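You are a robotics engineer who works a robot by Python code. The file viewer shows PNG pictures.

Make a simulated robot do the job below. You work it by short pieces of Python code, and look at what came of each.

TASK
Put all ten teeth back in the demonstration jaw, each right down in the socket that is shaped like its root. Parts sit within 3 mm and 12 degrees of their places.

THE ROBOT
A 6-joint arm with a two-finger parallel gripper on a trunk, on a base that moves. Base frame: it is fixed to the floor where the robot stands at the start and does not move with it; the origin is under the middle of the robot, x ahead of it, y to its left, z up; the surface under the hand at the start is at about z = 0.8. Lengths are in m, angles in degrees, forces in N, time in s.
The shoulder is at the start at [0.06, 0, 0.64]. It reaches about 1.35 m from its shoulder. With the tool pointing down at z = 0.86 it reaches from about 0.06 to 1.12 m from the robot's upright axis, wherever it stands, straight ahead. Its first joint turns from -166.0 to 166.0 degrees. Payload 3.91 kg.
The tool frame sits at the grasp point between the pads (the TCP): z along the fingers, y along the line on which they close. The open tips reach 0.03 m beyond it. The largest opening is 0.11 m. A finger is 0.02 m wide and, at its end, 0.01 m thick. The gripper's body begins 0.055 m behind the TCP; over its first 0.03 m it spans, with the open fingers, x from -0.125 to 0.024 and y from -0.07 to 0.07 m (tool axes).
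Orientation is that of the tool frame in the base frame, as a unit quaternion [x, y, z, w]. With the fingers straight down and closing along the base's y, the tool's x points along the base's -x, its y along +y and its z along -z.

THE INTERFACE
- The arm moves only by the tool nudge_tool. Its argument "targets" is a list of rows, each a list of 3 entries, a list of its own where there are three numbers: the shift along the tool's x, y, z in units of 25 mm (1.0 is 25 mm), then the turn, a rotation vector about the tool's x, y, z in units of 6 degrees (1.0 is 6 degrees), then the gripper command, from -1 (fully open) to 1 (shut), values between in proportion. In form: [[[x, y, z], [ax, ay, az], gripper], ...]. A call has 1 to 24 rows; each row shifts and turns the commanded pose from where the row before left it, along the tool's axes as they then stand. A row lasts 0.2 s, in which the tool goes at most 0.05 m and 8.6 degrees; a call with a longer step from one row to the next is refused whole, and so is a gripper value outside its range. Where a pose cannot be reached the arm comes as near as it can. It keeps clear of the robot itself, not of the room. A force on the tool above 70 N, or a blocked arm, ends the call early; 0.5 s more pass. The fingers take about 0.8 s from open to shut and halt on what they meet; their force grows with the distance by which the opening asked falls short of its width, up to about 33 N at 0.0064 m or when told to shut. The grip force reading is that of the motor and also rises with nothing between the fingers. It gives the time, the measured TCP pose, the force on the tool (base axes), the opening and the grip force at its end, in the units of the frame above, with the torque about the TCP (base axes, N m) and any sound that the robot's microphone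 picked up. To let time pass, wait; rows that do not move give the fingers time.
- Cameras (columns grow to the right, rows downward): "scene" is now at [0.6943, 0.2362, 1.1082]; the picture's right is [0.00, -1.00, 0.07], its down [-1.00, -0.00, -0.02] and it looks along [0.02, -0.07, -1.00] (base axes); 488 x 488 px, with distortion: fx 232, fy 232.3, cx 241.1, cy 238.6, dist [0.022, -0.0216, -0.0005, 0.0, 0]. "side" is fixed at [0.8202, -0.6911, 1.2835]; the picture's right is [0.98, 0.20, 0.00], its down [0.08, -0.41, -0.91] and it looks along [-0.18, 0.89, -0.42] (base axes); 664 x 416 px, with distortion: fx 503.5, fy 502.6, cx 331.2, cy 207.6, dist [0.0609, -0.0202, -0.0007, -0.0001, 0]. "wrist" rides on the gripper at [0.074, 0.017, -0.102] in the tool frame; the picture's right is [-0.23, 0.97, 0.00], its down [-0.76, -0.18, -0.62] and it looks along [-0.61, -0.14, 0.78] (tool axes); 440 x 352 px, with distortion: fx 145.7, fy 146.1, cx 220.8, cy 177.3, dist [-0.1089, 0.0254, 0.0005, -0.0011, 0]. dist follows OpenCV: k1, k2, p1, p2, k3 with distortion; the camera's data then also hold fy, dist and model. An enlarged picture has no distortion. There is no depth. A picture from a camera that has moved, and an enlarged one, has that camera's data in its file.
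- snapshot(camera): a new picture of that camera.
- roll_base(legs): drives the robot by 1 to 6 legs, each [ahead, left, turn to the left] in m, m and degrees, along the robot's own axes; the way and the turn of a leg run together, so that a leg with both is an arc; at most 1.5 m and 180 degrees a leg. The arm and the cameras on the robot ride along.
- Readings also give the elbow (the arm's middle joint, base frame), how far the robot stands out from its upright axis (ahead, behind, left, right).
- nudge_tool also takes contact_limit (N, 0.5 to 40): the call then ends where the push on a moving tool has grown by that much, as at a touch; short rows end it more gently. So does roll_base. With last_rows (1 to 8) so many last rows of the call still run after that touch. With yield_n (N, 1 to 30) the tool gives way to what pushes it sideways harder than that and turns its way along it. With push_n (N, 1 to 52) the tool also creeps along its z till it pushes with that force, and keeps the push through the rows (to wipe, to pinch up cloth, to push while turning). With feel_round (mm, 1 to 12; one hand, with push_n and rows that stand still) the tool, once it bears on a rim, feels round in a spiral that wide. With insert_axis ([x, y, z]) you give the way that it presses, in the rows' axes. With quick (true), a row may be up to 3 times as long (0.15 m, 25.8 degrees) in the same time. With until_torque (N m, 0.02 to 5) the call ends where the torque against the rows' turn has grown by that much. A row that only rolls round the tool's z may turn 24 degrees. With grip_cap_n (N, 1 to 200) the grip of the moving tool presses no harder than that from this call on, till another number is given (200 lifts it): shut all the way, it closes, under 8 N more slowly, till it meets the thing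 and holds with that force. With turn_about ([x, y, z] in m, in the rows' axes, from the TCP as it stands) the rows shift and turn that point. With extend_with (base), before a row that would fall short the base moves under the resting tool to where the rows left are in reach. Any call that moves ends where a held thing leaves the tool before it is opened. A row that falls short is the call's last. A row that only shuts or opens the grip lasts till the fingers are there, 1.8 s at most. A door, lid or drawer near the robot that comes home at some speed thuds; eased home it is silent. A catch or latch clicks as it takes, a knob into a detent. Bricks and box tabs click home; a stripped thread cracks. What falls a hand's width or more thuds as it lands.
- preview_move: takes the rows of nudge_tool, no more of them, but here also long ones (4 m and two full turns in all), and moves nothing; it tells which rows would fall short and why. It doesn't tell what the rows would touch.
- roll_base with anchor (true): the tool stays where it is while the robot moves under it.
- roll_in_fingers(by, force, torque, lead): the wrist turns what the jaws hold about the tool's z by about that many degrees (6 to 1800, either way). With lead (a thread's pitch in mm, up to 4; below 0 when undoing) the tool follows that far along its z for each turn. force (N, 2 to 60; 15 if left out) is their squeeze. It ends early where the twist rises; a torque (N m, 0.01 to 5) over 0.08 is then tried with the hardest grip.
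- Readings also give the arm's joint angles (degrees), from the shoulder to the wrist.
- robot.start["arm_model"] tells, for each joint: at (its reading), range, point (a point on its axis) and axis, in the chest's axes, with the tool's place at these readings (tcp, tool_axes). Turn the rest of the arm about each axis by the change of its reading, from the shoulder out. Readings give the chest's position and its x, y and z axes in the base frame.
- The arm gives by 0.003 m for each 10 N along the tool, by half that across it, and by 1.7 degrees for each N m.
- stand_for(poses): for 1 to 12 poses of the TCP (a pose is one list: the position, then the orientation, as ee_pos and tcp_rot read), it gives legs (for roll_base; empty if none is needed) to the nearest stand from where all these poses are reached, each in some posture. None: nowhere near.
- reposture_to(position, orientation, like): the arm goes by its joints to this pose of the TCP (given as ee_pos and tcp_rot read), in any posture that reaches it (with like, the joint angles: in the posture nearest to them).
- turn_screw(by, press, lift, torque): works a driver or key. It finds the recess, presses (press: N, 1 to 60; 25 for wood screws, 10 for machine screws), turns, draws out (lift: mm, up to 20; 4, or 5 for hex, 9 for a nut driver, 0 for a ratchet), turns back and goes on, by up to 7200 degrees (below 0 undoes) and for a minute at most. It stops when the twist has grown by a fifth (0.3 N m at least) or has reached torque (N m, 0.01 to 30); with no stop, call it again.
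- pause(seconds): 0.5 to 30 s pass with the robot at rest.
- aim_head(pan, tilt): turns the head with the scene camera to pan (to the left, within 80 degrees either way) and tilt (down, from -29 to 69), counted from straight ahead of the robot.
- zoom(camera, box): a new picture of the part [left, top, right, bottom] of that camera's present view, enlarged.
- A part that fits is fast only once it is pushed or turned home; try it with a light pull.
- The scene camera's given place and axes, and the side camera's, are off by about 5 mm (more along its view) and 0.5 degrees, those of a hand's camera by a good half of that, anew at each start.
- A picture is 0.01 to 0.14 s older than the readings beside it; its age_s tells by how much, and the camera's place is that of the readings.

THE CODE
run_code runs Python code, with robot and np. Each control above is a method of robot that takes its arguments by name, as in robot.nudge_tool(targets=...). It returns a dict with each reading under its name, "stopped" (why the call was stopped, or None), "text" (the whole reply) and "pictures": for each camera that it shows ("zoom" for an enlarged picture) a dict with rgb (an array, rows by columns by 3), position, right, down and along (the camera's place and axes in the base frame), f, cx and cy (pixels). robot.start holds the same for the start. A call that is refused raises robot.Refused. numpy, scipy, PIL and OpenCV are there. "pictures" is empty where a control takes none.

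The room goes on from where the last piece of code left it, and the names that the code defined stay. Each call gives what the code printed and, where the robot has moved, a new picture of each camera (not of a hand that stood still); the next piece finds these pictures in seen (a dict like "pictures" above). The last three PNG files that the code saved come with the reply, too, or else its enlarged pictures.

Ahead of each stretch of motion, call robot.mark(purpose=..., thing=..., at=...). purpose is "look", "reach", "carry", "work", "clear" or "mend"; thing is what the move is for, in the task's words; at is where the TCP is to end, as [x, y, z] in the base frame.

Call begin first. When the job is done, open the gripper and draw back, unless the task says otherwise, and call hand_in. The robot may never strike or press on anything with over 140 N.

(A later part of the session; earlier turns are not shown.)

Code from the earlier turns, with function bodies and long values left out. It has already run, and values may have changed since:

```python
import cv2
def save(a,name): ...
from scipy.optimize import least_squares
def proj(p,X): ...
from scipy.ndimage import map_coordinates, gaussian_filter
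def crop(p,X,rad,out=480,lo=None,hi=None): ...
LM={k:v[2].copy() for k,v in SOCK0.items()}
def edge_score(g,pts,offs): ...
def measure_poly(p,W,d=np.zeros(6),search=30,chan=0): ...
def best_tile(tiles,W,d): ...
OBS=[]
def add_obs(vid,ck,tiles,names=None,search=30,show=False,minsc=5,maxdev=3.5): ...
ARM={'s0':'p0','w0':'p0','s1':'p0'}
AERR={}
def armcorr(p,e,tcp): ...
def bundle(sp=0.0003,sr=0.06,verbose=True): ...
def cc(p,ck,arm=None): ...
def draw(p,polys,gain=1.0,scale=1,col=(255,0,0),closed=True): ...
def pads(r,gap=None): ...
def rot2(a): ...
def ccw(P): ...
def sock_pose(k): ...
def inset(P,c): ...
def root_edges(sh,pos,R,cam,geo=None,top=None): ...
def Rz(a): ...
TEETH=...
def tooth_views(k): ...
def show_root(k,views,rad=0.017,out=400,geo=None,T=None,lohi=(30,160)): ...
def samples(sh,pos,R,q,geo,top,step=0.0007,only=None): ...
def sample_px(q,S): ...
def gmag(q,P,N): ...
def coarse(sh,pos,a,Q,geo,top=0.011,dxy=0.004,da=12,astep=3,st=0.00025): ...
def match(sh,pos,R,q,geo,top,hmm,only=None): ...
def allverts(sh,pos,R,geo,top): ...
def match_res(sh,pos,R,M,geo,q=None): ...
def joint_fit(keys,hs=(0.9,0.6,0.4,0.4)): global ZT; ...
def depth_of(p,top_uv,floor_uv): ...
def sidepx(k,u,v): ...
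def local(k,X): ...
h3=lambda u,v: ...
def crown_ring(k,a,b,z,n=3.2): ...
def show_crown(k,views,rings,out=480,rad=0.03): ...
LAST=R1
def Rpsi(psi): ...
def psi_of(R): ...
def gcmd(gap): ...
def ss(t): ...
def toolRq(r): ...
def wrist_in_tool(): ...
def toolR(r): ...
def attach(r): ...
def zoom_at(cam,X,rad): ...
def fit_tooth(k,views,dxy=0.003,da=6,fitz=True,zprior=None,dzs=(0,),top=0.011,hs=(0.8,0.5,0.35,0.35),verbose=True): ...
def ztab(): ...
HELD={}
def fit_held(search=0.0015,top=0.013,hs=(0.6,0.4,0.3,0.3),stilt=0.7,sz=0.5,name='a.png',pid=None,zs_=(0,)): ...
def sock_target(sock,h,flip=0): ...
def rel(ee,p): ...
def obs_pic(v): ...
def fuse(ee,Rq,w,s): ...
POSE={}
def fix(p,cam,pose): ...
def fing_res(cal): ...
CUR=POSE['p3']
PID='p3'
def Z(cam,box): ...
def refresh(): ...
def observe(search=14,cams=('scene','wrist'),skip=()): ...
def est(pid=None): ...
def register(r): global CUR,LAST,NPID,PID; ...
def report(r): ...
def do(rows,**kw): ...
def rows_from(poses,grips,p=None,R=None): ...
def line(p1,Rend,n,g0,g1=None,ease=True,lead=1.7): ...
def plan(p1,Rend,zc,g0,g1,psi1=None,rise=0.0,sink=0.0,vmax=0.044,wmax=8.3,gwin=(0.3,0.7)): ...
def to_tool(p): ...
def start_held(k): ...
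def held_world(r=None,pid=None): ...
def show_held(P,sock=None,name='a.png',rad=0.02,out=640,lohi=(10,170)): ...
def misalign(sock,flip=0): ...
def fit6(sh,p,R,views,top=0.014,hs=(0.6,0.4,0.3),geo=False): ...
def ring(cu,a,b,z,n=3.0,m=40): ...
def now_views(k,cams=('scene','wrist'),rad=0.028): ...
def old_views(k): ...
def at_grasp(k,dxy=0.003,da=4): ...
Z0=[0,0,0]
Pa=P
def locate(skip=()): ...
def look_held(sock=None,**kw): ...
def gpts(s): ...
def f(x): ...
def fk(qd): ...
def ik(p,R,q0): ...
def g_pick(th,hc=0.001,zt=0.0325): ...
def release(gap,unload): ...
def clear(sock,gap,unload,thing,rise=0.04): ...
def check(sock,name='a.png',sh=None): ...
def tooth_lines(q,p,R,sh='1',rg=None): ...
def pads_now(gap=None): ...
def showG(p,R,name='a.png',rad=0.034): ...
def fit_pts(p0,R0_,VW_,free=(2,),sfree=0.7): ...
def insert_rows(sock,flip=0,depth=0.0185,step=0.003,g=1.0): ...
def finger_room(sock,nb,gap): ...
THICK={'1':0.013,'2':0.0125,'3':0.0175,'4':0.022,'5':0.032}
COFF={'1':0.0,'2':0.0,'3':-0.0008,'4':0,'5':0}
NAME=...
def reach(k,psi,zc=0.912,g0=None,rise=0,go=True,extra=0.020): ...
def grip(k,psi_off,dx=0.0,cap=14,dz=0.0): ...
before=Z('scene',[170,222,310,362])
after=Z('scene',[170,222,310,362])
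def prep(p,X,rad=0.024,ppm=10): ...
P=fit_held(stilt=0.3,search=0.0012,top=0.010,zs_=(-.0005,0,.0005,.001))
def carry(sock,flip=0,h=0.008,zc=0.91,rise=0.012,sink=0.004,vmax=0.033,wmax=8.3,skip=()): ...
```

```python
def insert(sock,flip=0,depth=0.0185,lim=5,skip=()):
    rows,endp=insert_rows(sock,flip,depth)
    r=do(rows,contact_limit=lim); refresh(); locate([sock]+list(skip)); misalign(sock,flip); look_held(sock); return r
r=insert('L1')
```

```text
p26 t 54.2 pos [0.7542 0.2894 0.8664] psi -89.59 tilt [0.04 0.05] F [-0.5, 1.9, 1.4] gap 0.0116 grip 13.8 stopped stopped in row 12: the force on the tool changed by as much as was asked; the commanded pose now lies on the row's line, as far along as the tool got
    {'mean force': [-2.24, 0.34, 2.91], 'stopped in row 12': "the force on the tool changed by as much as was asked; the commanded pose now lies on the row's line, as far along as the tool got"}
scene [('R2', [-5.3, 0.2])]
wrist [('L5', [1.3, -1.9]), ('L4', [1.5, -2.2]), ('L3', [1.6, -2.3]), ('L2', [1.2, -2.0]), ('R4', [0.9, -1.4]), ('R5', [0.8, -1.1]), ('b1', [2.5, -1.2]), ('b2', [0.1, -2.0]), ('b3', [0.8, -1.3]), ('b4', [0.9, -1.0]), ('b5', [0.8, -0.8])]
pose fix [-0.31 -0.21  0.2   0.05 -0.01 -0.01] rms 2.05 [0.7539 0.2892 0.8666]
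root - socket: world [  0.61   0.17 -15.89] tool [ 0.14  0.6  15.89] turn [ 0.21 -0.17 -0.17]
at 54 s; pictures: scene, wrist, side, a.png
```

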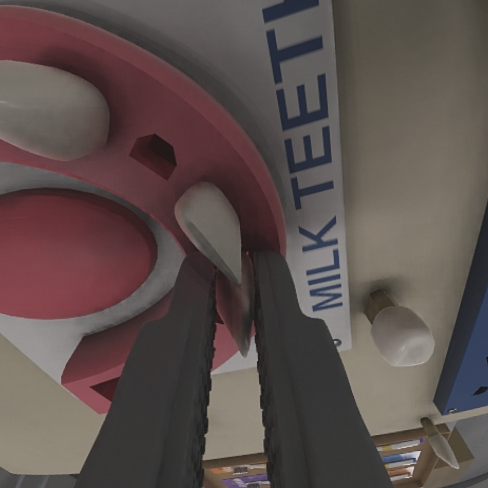

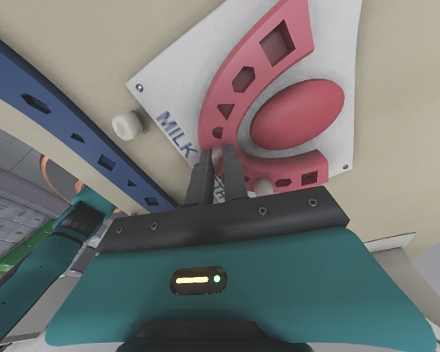

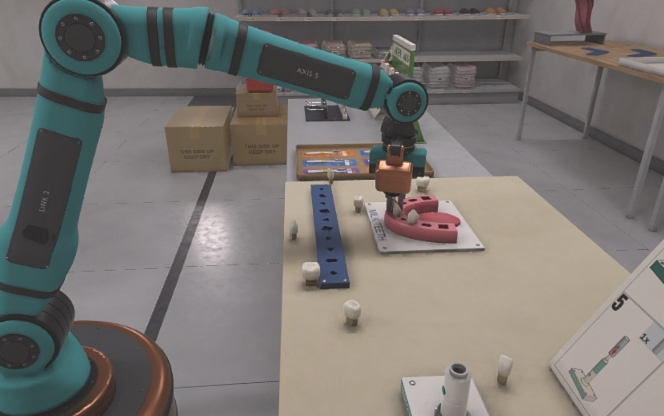

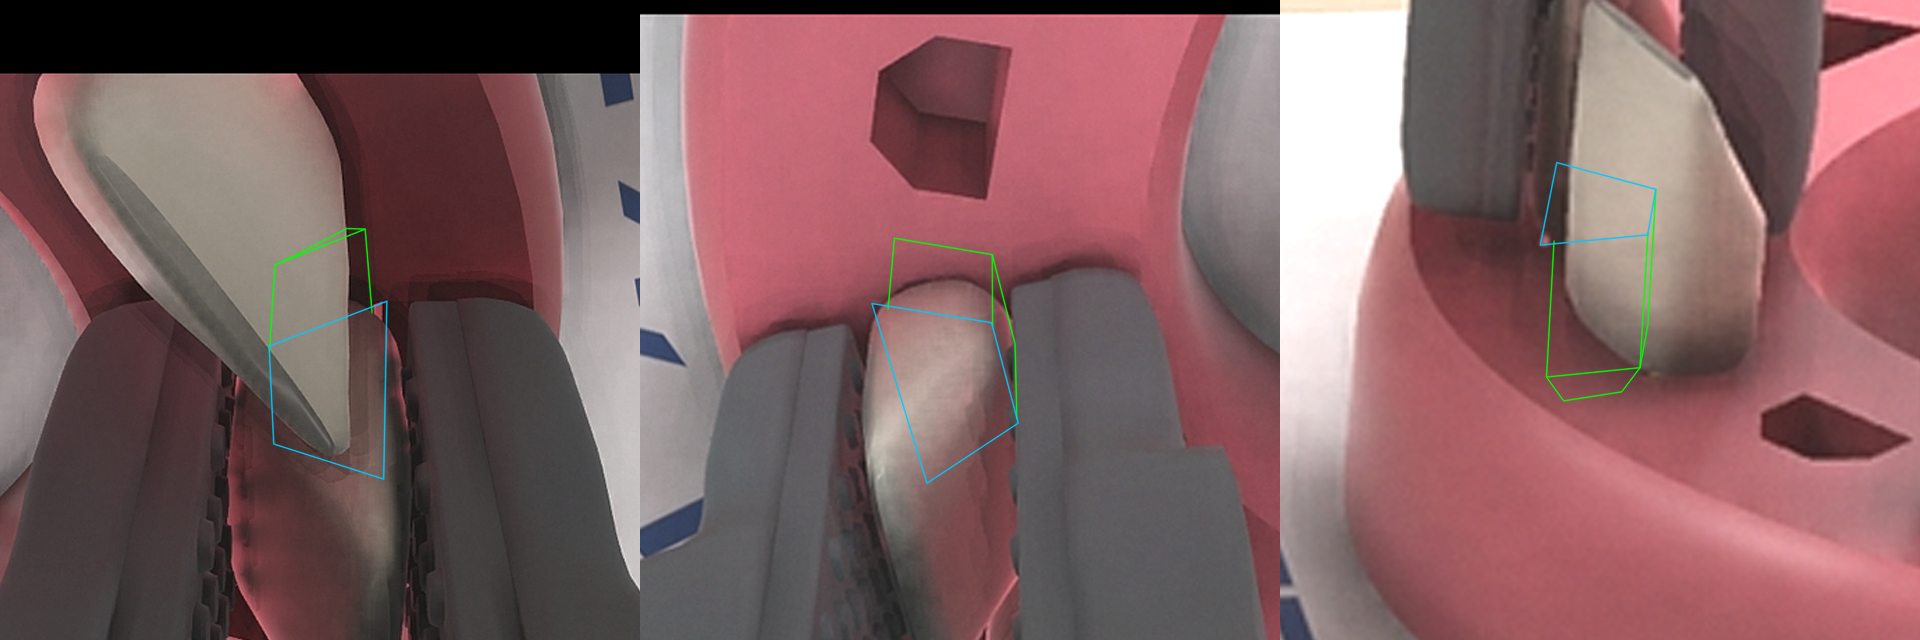

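```python
def locate(skip=()):
    n0=len(OBS); observe(skip=skip); ob=OBS[n0:]; del OBS[n0:]
    for v in('s'+PID,'w'+PID): ARM.pop(v,None)
    t0,R0_=POSE[PID]
    def parts(x):
        out=[]; e=np.r_[x[:3]/1e3,np.radians(x[3:])]
        for vid,ck,p,k,q in ob:
            c_=armcorr(cc(p,ck),e,t0); d=(LM[k].mean(0)-c_['position'])@c_['along']
            out.append(((proj(c_,LM[k])-q)/((0.9 if k[0]=='b' else 0.35)*max(1,p['f']/d/6000))).ravel())
        return out
    while True:
        s=least_squares(lambda x:np.concatenate([x[:3]/0.6,x[3:]/0.07]+parts(x)),np.zeros(6),loss='soft_l1',f_scale=1.5)
        e=[np.sqrt(np.mean(a**2)) for a in parts(s.x)]
        if len(e)>3 and max(e)>1.8: i=int(np.argmax(e)); print('drop',ob[i][1],ob[i][3],round(e[i],1)); del ob[i]
        else: break
    AERR[PID]=np.r_[s.x[:3]/1e3,np.radians(s.x[3:])]
    print('pose fix',np.round(s.x,2),'rms',round(float(np.sqrt(np.mean(s.fun**2))),2),est()[0])
r=clear('L1',0.021,0.0003,NAME['1'])
check('L1','b.png')
if r['stopped'] is None: _=reach('A',TEETH['A']['a']+90-360)
```

```text
p27 t 55.9 pos [0.7534 0.2897 0.907 ] psi -89.58 tilt [-0.04  0.  ] F [0.8, 0.2, -0.6] gap 0.0207 grip 0.1 stopped None
scene [('R2', [-2.9, 2.0]), ('R4', [-5.4, 1.9]), ('b0', [2.7, 4.5]), ('b1', [2.7, 4.7])]
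wrist [('L5', [-0.3, -3.1]), ('L4', [-0.6, -2.5]), ('L3', [-0.7, -2.0]), ('L2', [-0.9, -2.0]), ('R4', [-0.0, -0.8]), ('R5', [-0.0, -1.3]), ('b0', [-2.6, -1.4]), ('b1', [-2.4, -1.2]), ('b2', [-2.3, -1.3]), ('b3', [-1.7, -0.6]), ('b4', [-1.4, -0.4]), ('b5', [-0.9, -0.0]), ('b6', [-0.6, -0.0])]
drop scene R2 4.4
drop scene R4 4.5
pose fix [ 0.03 -0.5  -0.15  0.05 -0.02 -0.01] rms 0.78 [0.7534 0.2892 0.9069]
12 rows; end joints [-43.9  13.5  -0.   97.5   0.   69.   87.3] lowest camera point [0.935 0.938 0.939 0.939 0.939 0.939 0.939 0.933 0.917 0.898 0.882 0.875]
p28 t 58.8 pos [0.5735 0.4939 0.848 ] psi -43.65 tilt [-0.37  0.08] F [-0.2, 0.2, -0.5] gap 0.0328 grip 0.1 stopped None
aim [0.5722 0.4934 0.8478]
A moved [ 0.52  0.43 -0.79] 5.68 -> [572.72 493.84 798.26 232.28] sd [0.02 0.03 0.05 0.35] cost 32.3 [43, 25]
root in tool [ 0.21 -0.38 49.75] turn [  0.     0.   -84.06]
at 59 s; pictures: scene, wrist, side, b.png, a.png
```

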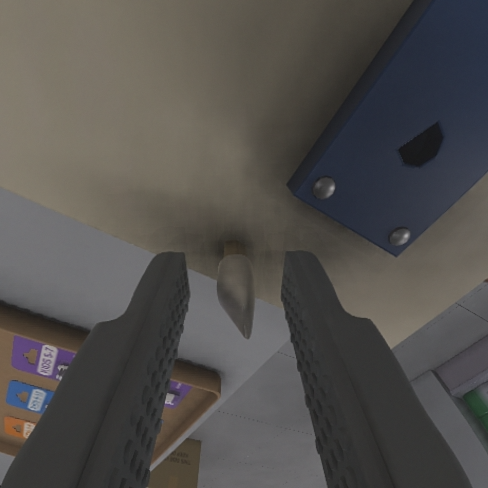

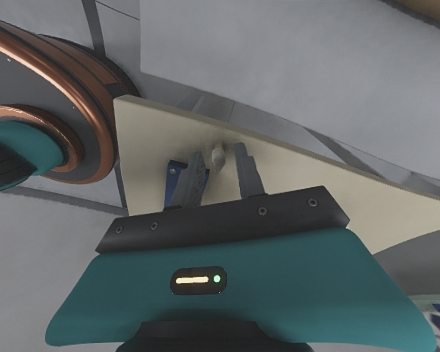

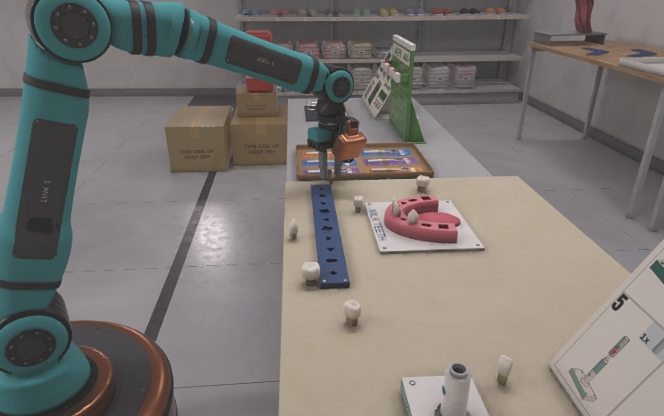

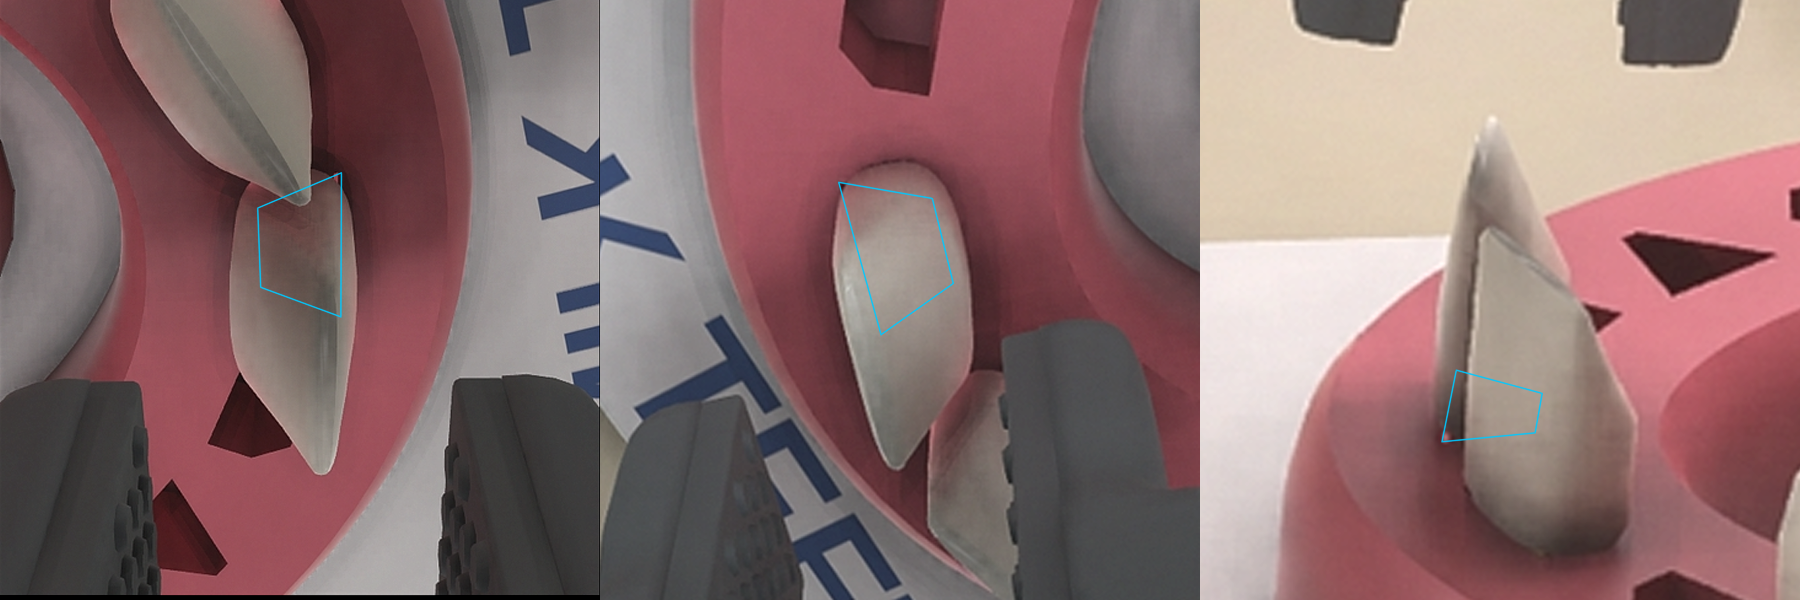

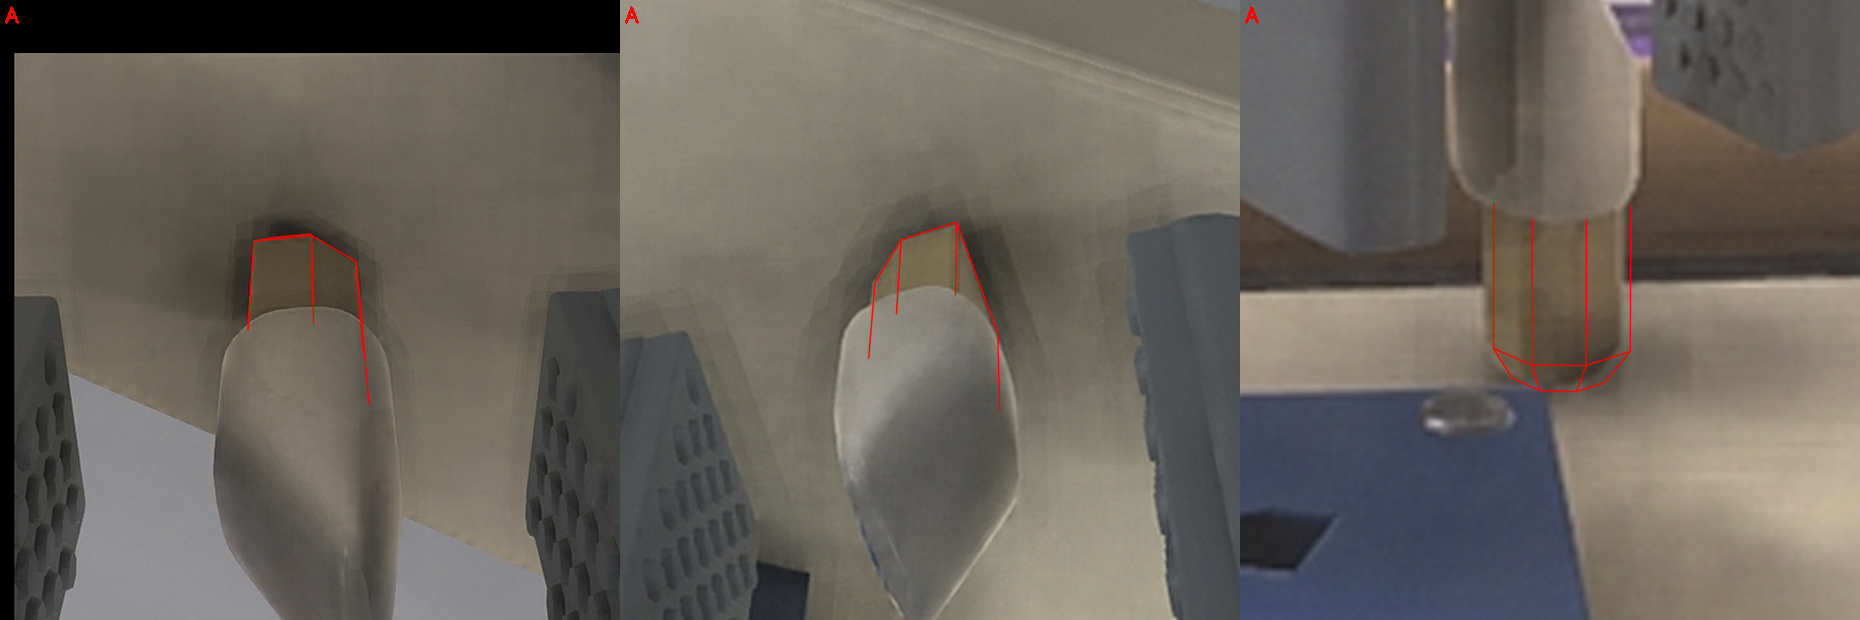

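```python
T=TEETH['A']
zs=cc(zoom_at('scene',T['p']+[0,0,.036],0.018),'scene',PID); zw=cc(zoom_at('wrist',T['p']+[0,0,.036],0.018),'wrist',PID)
def edge_line(T): return [T['p']+Rz(T['a'])@np.array([0.0026,s*0.0075,0.043]) for s in(-1,1)]
im1=np.hstack([draw(crop(p,T['p']+[0,0,.04],0.014,600,20,170),[np.array(edge_line(T))],closed=False) for p in(zs,zw)])
save(im1,'a.png')
def tipview(p,pose,gap,s):
    t,R=pose; X=t+R@np.array([-.01,s*gap/2,.03]); q=crop(cc(p,'scene'),X,0.005,400,20,130)
    return draw(q,[t+np.array([[-.01,s*(gap/2+.006),.03],[-.01,s*gap/2,.03],[.01,s*gap/2,.03]])@R.T],closed=False)
nowz=Z('scene',[165,215,305,355])
save(np.vstack([np.hstack([tipview(Pa[0],POSE['p6'],0.0162,s) for s in(1,-1)]),np.hstack([tipview(nowz,CUR,LAST['finger_gap'],s) for s in(1,-1)])]),'b.png')
```

```text
at 59 s; pictures: a.png, b.png
```

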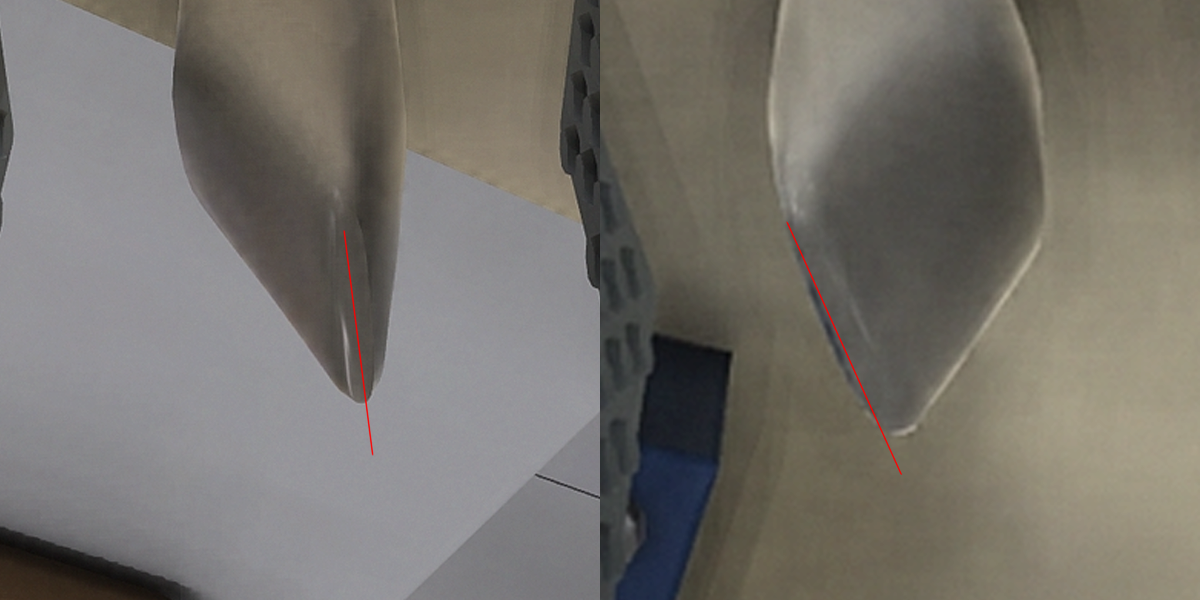

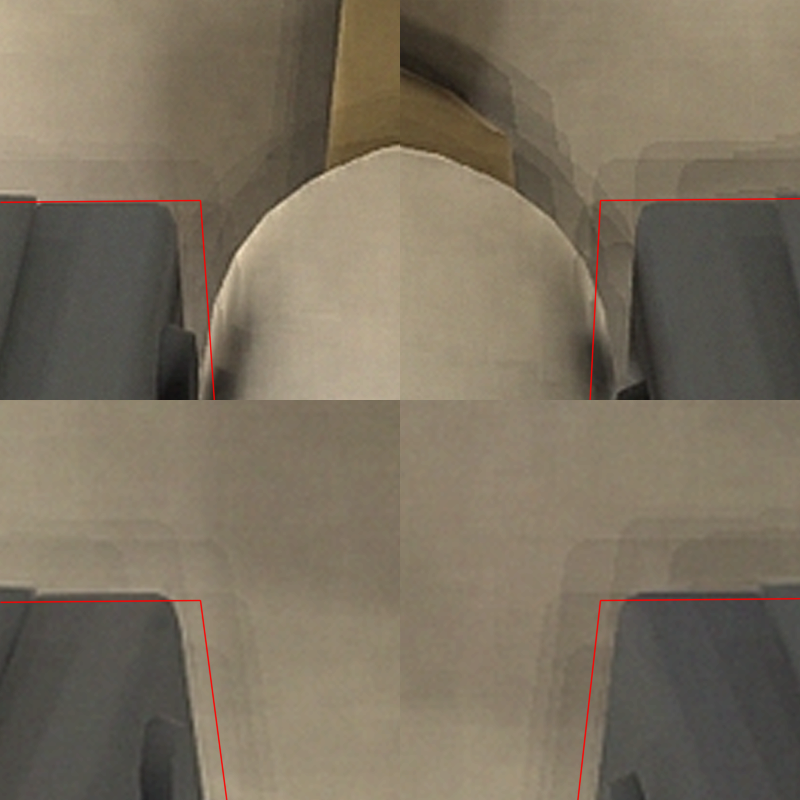

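```python
src_sigma={'scene':2.5,'wrist':1.0}
def locate(skip=()):
    n0=len(OBS); observe(skip=skip); ob=OBS[n0:]; del OBS[n0:]
    for v in('s'+PID,'w'+PID): ARM.pop(v,None)
    t0,R0_=POSE[PID]
    def parts(x):
        out=[]; e=np.r_[x[:3]/1e3,np.radians(x[3:])]
        for vid,ck,p,k,q in ob:
            c_=armcorr(cc(p,ck),e,t0); d=(LM[k].mean(0)-c_['position'])@c_['along']
            out.append(((proj(c_,LM[k])-q)/((0.9 if k[0]=='b' else 0.35)*src_sigma[ck]*max(1,p['f']/d/6000))).ravel())
        return out
    while True:
        s=least_squares(lambda x:np.concatenate([x[:3]/0.6,x[3:]/0.07]+parts(x)),np.zeros(6),loss='soft_l1',f_scale=1.5)
        e=[np.sqrt(np.mean(a**2)) for a in parts(s.x)]
        if len(e)>3 and max(e)>2.2: i=int(np.argmax(e)); print('drop',ob[i][1],ob[i][3],round(e[i],1)); del ob[i]
        else: break
    AERR[PID]=np.r_[s.x[:3]/1e3,np.radians(s.x[3:])]
    print('pose fix',np.round(s.x,2),'rms',round(float(np.sqrt(np.mean(s.fun**2))),2),est()[0])
T['a']=231.0
r=grip('A',-90,dx=0.00001,dz=0.0005)
P=fit_held(stilt=0.3,search=0.0012,top=0.010,zs_=(-.0005,0,.0005)); show_held(P)
```

```text
p29 t 60.7 pos [0.5728 0.4939 0.8474] psi -38.59 tilt [-0.4 -0.1] F [0.3, -0.3, 1.1] gap 0.0113 grip 12.5 stopped None
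    {'mean force': [-0.01, 0.06, 0.72]}
in hand [ 0.67 -0.01 48.73 -0.05  0.06  0.69] first [ 0.01  0.   49.25] sd [0.06 0.04 0.09 0.3  0.31 0.53] cost 11.9 [34, 25]
at 61 s; pictures: scene, wrist, side, a.png
```

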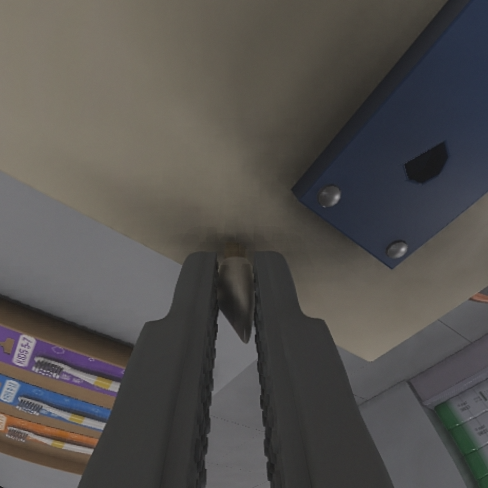

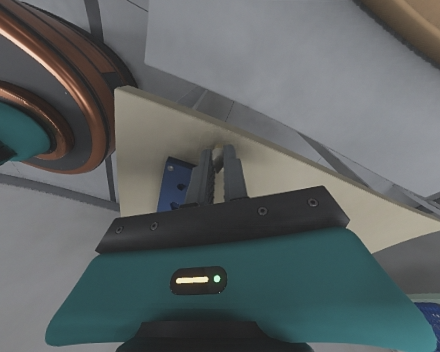

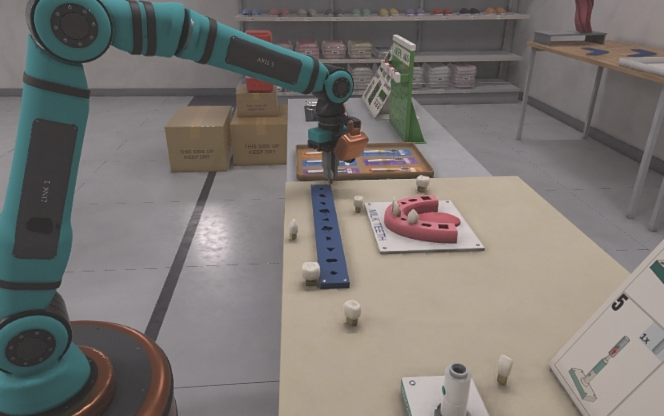

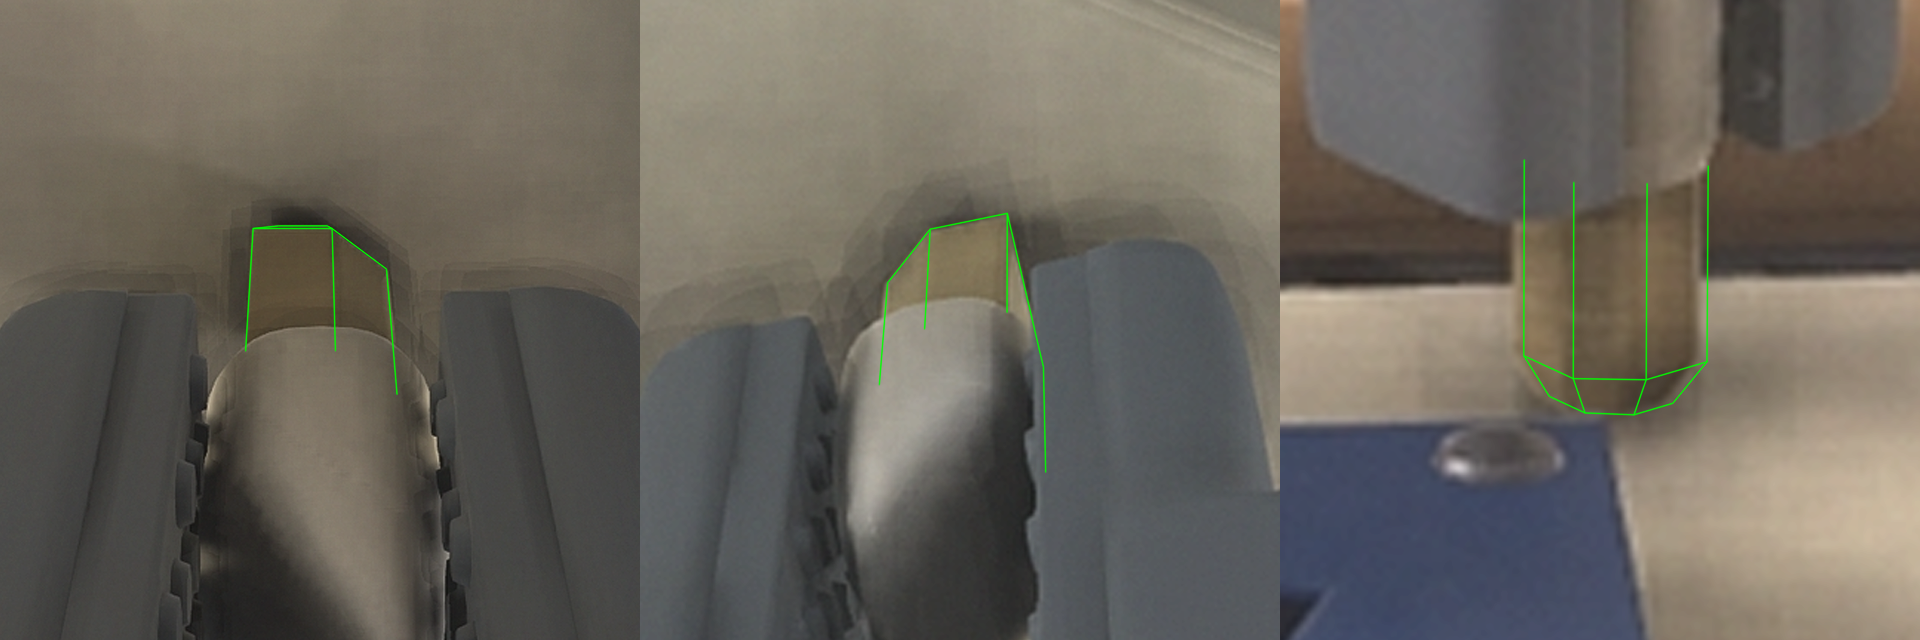

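```python
r=carry('R2',h=0.010,zc=0.927,rise=0.015,sink=0.02)
```

```text
15 rows; aim [0.7767 0.2486 0.8918] -35.15 [-0.35 -0.02]
p30 t 64.2 pos [0.7748 0.2468 0.8934] psi -35.51 tilt [ 0.07 -0.04] F [-0.1, 0.2, -0.3] gap 0.0113 grip 13.0 stopped None
scene [('L4', [-8.8, 0.8]), ('L3', [-7.5, 0.7]), ('R4', [-5.9, -2.5]), ('b5', [-0.9, 1.6]), ('b6', [-0.1, 1.4])]
wrist [('L5', [4.2, 0.1]), ('L4', [4.0, 0.1]), ('L3', [3.9, 0.1]), ('L2', [3.7, 0.3]), ('R5', [2.4, 0.2]), ('b4', [2.9, 0.6]), ('b5', [3.2, 1.2]), ('b6', [2.8, 0.7]), ('b7', [2.4, 0.6]), ('b8', [2.2, 0.6]), ('b9', [2.1, 0.2])]
pose fix [-0.57 -0.42 -0.12 -0.02 -0.02 -0.02] rms 0.52 [0.7742 0.2464 0.8933]
root - socket: world [-2.14 -2.18 11.42] tool [  0.46  -3.02 -11.43] turn [-0.05 -0.44 -0.37]
at 64 s; pictures: scene, wrist, side, a.png
```

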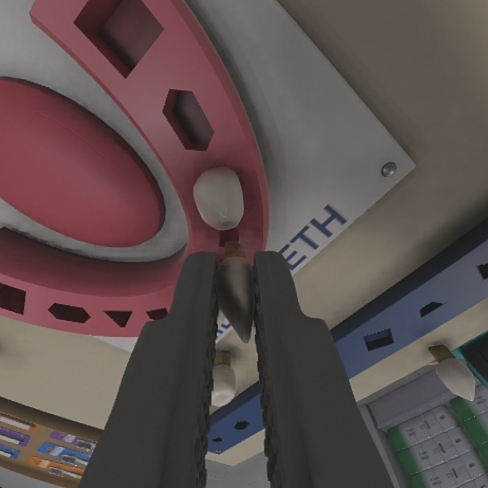

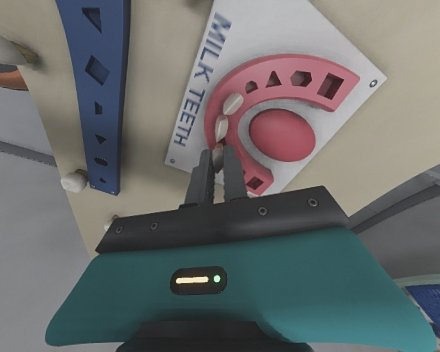

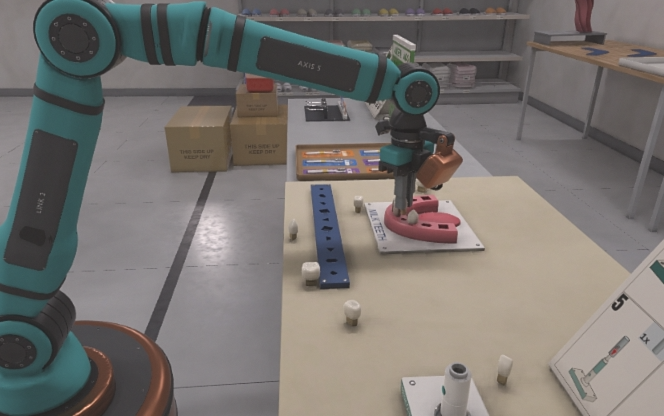

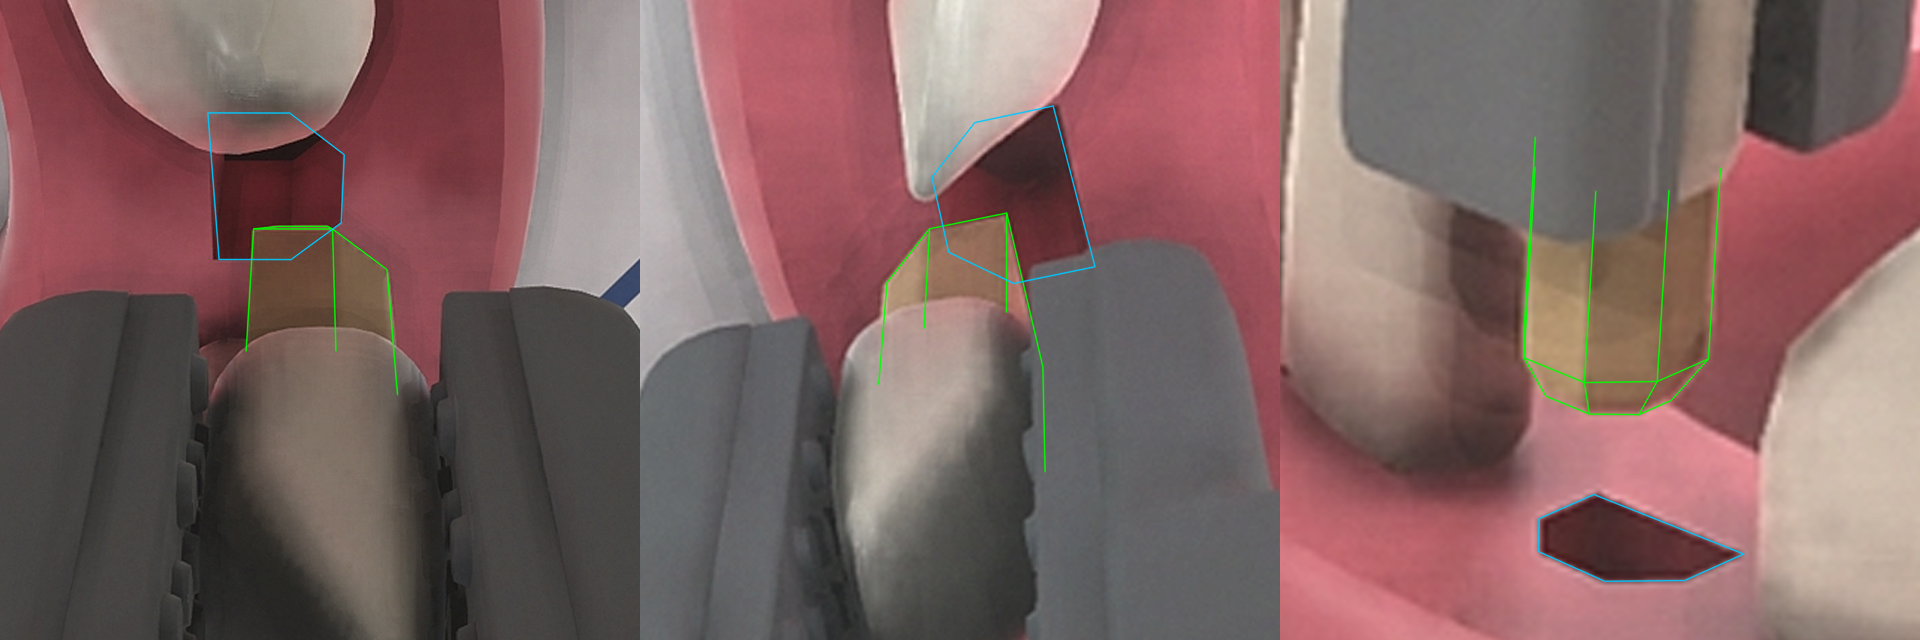

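```python
r=insert('R2')
```

```text
p31 t 67.2 pos [0.7784 0.2494 0.8655] psi -35.03 tilt [-0.69 -0.2 ] F [-1.5, -0.4, -0.1] gap 0.0113 grip 13.3 stopped stopped in row 12: the force on the tool changed by as much as was asked; the commanded pose now lies on the row's line, as far along as the tool got
    {'stopped in row 12': "the force on the tool changed by as much as was asked; the commanded pose now lies on the row's line, as far along as the tool got"}
scene [('L4', [-10.3, -4.3]), ('L3', [-8.3, -3.4]), ('R4', [-6.3, -5.5]), ('b5', [-2.4, -2.7]), ('b6', [-2.8, -3.6])]
wrist [('L5', [2.1, 1.7]), ('L4', [2.9, 1.9]), ('L3', [3.9, 2.2]), ('L2', [4.4, 1.9]), ('b5', [7.8, 3.5]), ('b6', [6.9, 1.6]), ('b7', [5.7, 0.8]), ('b8', [5.0, 0.3]), ('b9', [4.6, -0.3])]
pose fix [-0.82 -0.31  0.36 -0.01 -0.   -0.03] rms 0.58 [0.7776 0.249  0.8659]
root - socket: world [  0.61   0.3  -15.95] tool [-0.45  0.76 15.94] turn [-0.19  0.34  0.09]
at 67 s; pictures: scene, wrist, side, a.png
```

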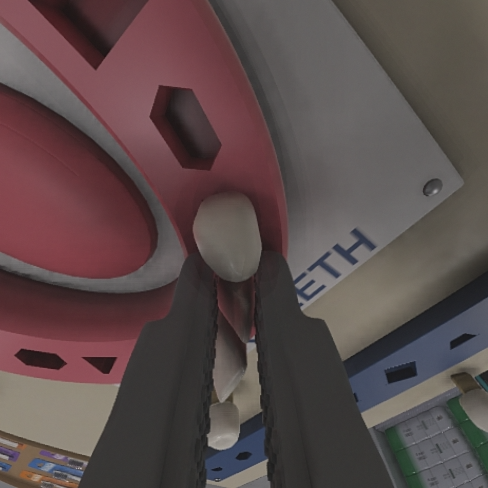

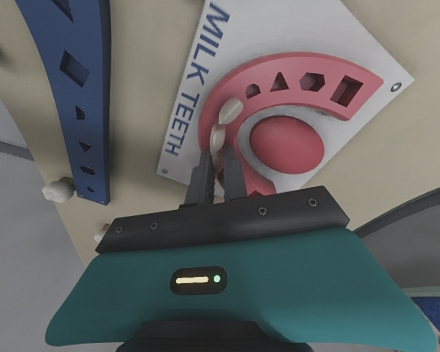

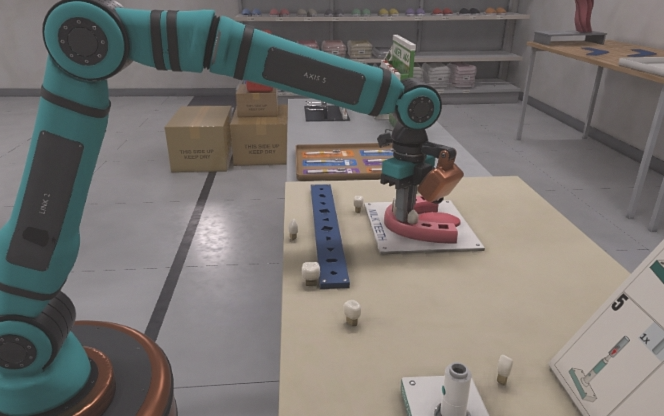

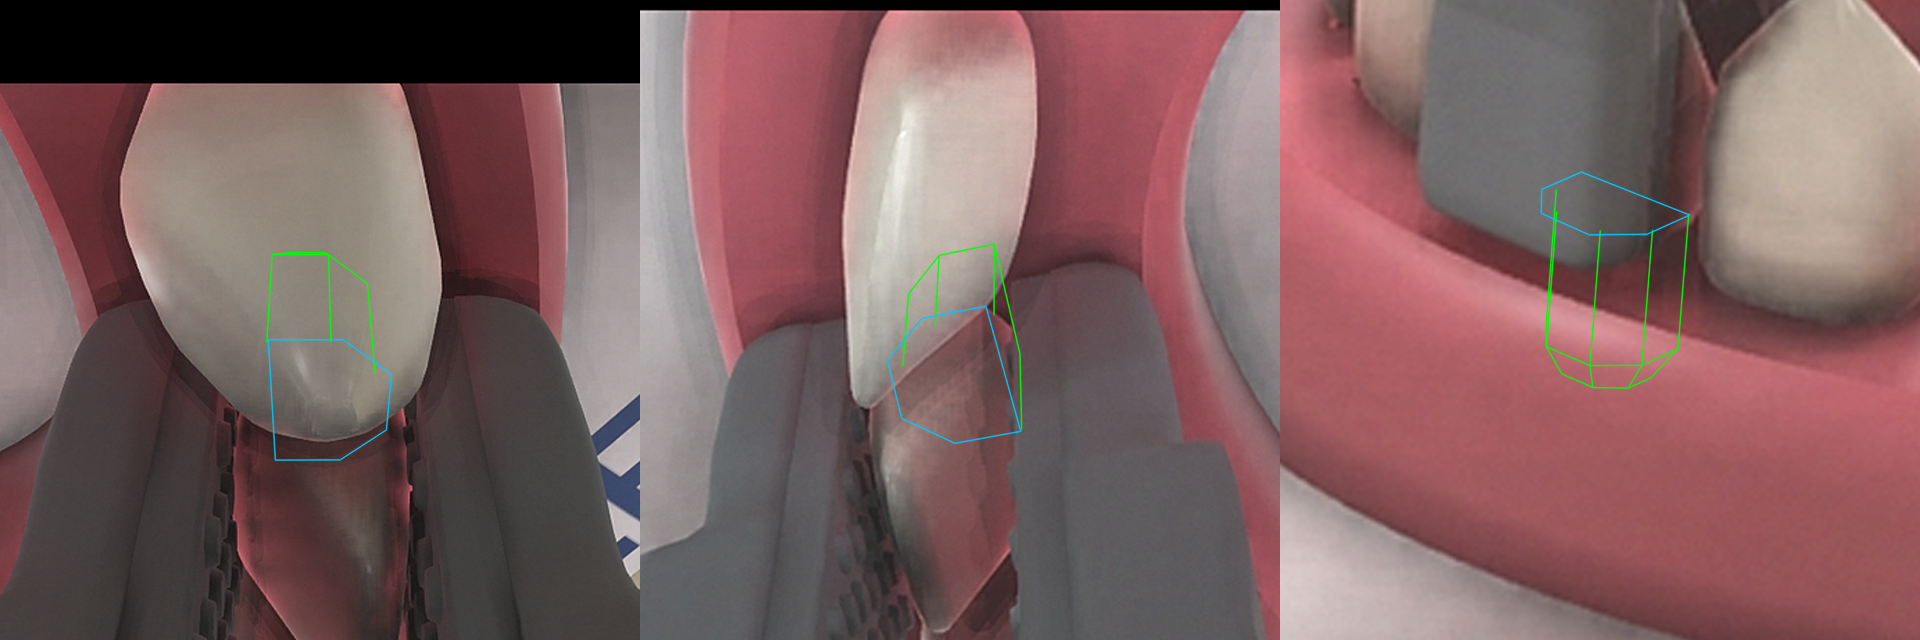

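```python
r=clear('R2',0.021,0.0002,NAME['2'])
check('R2','b.png')
if r['stopped'] is None: _=reach('H',TEETH['H']['a']-90)
```

```text
p32 t 68.8 pos [0.7784 0.2487 0.9058] psi -35.05 tilt [-0.55  0.  ] F [1.0, -0.3, 0.2] gap 0.0212 grip 0.1 stopped None
scene [('L5', [-13.3, -3.0]), ('L4', [-9.6, -1.7]), ('L3', [-7.5, -1.3]), ('R4', [-4.7, -8.1]), ('b5', [3.8, 0.5]), ('b6', [5.3, -1.0])]
wrist [('L5', [2.6, 4.7]), ('L4', [2.7, 4.9]), ('L3', [3.0, 4.8]), ('L2', [3.0, 4.9]), ('b4', [3.4, 5.9]), ('b5', [3.4, 5.4]), ('b6', [2.9, 4.1]), ('b7', [2.4, 3.5]), ('b8', [2.3, 3.2]), ('b9', [1.9, 2.4])]
pose fix [-1.01  0.13 -0.47  0.01 -0.02 -0.01] rms 0.5 [0.7774 0.2488 0.9053]
13 rows; end joints [  5.6   9.4  -0.  102.9   0.   67.7  29.6] lowest camera point [0.934 0.937 0.939 0.939 0.939 0.939 0.939 0.939 0.933 0.918 0.898 0.882 0.875]
p33 t 72.6 pos [ 0.7247 -0.0636  0.8485] psi -35.11 tilt [ 0.02 -0.02] F [0.2, 0.4, -0.2] gap 0.0422 grip 0.0 stopped None
aim [ 0.7229 -0.0648  0.8479]
H moved [-0.15 -0.02 -0.58] -0.06 -> [722.78 -64.78 798.48  54.78] sd [0.02 0.02 0.04 0.2 ] cost 37.8 [46, 26]
root in tool [ 0.87 -2.09 50.01] turn [ 0.    0.   89.89]
at 73 s; pictures: scene, wrist, side, b.png, a.png
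```

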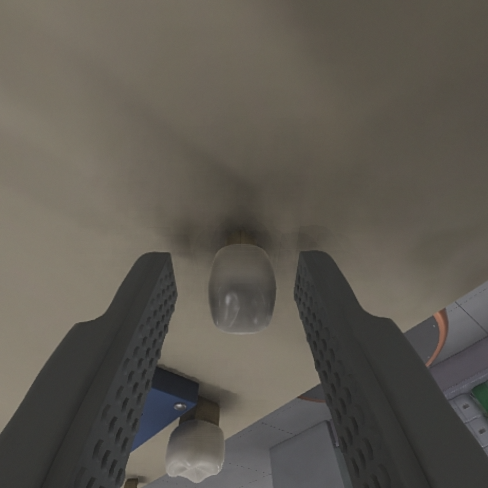

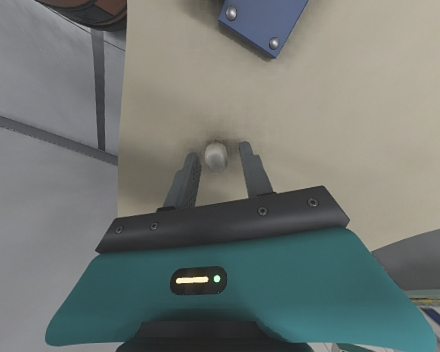

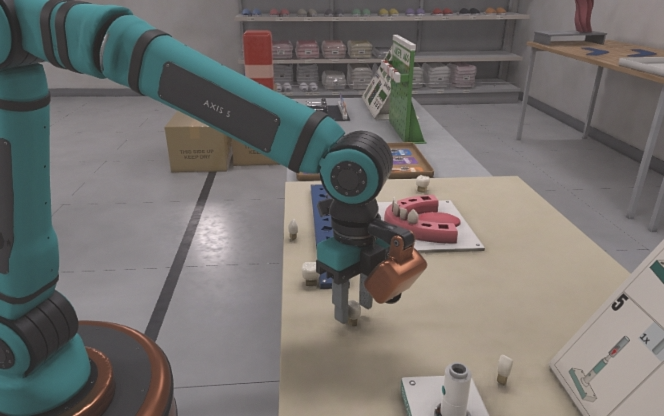

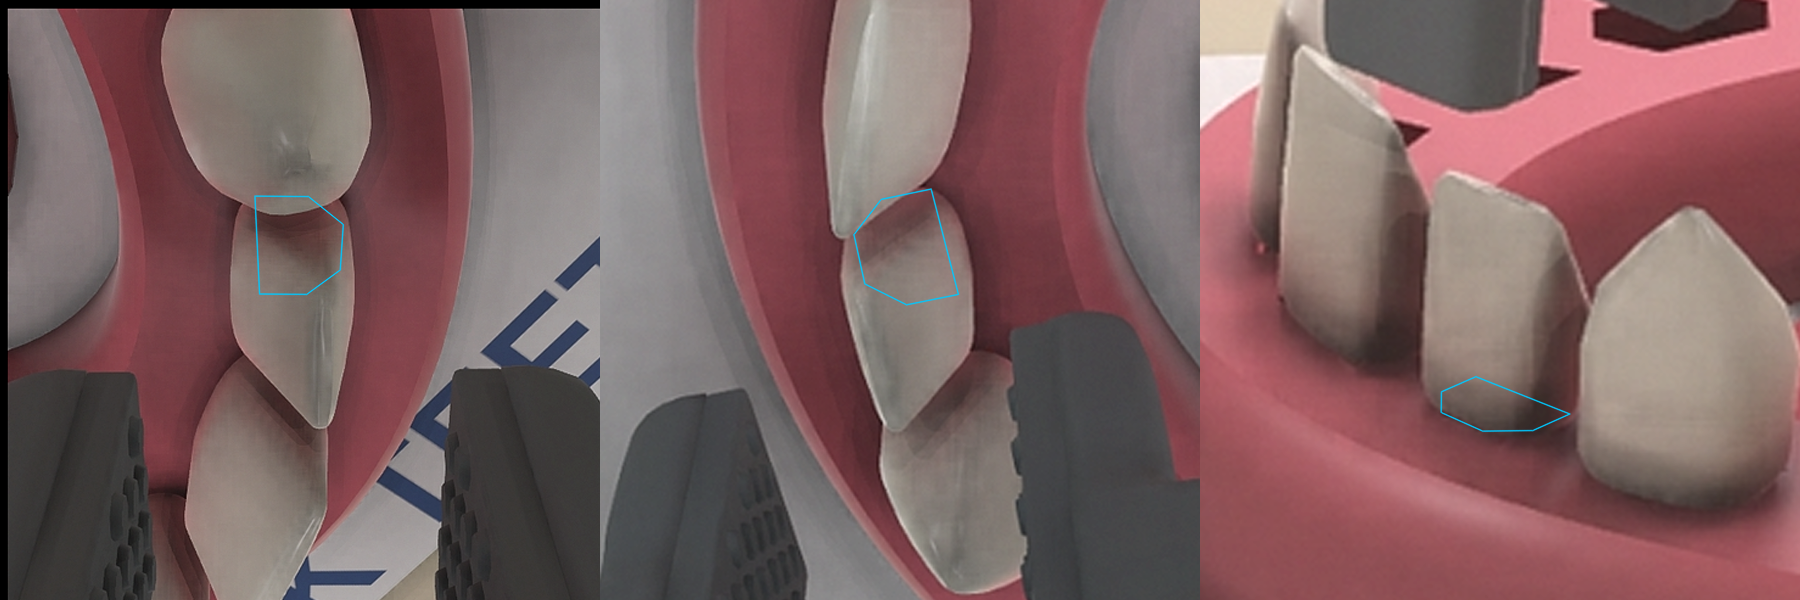

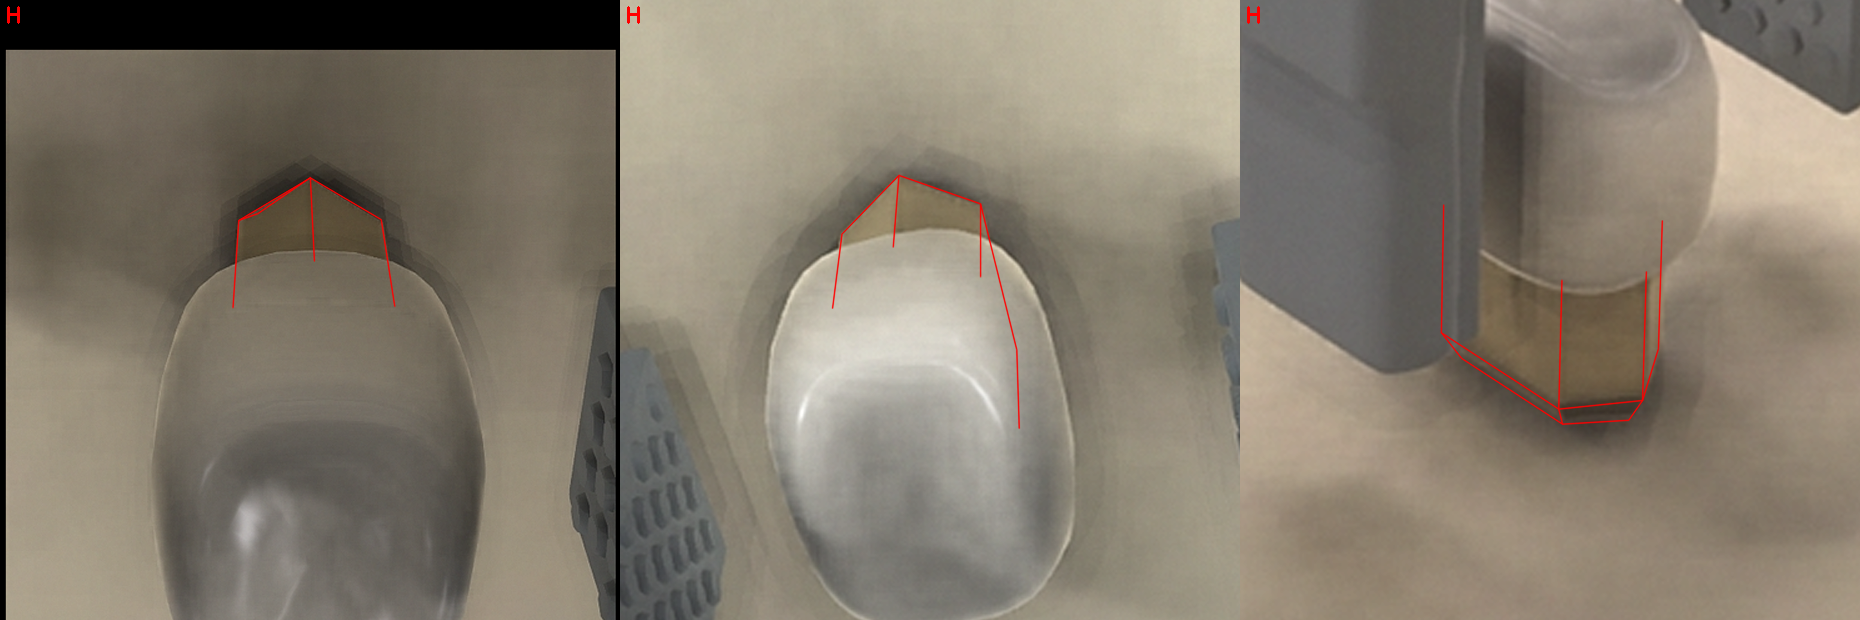

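```python
r=grip('H',90,dz=0.0008)
P=fit_held(stilt=0.3,search=0.0012,top=0.010,zs_=(-.0005,0,.0005)); show_held(P)
```

```text
p34 t 74.4 pos [ 0.7222 -0.0642  0.8481] psi -35.13 tilt [-0.15  0.03] F [-0.5, 0.2, 0.4] gap 0.0206 grip 12.5 stopped None
    {'mean force': [-0.09, -0.2, 0.01]}
in hand [-0.64  0.12 49.06 -0.02  0.02  0.27] first [ 0.    0.   49.21] sd [0.05 0.04 0.08 0.29 0.3  0.35] cost 7.8 [33, 24]
at 74 s; pictures: scene, wrist, side, a.png
```

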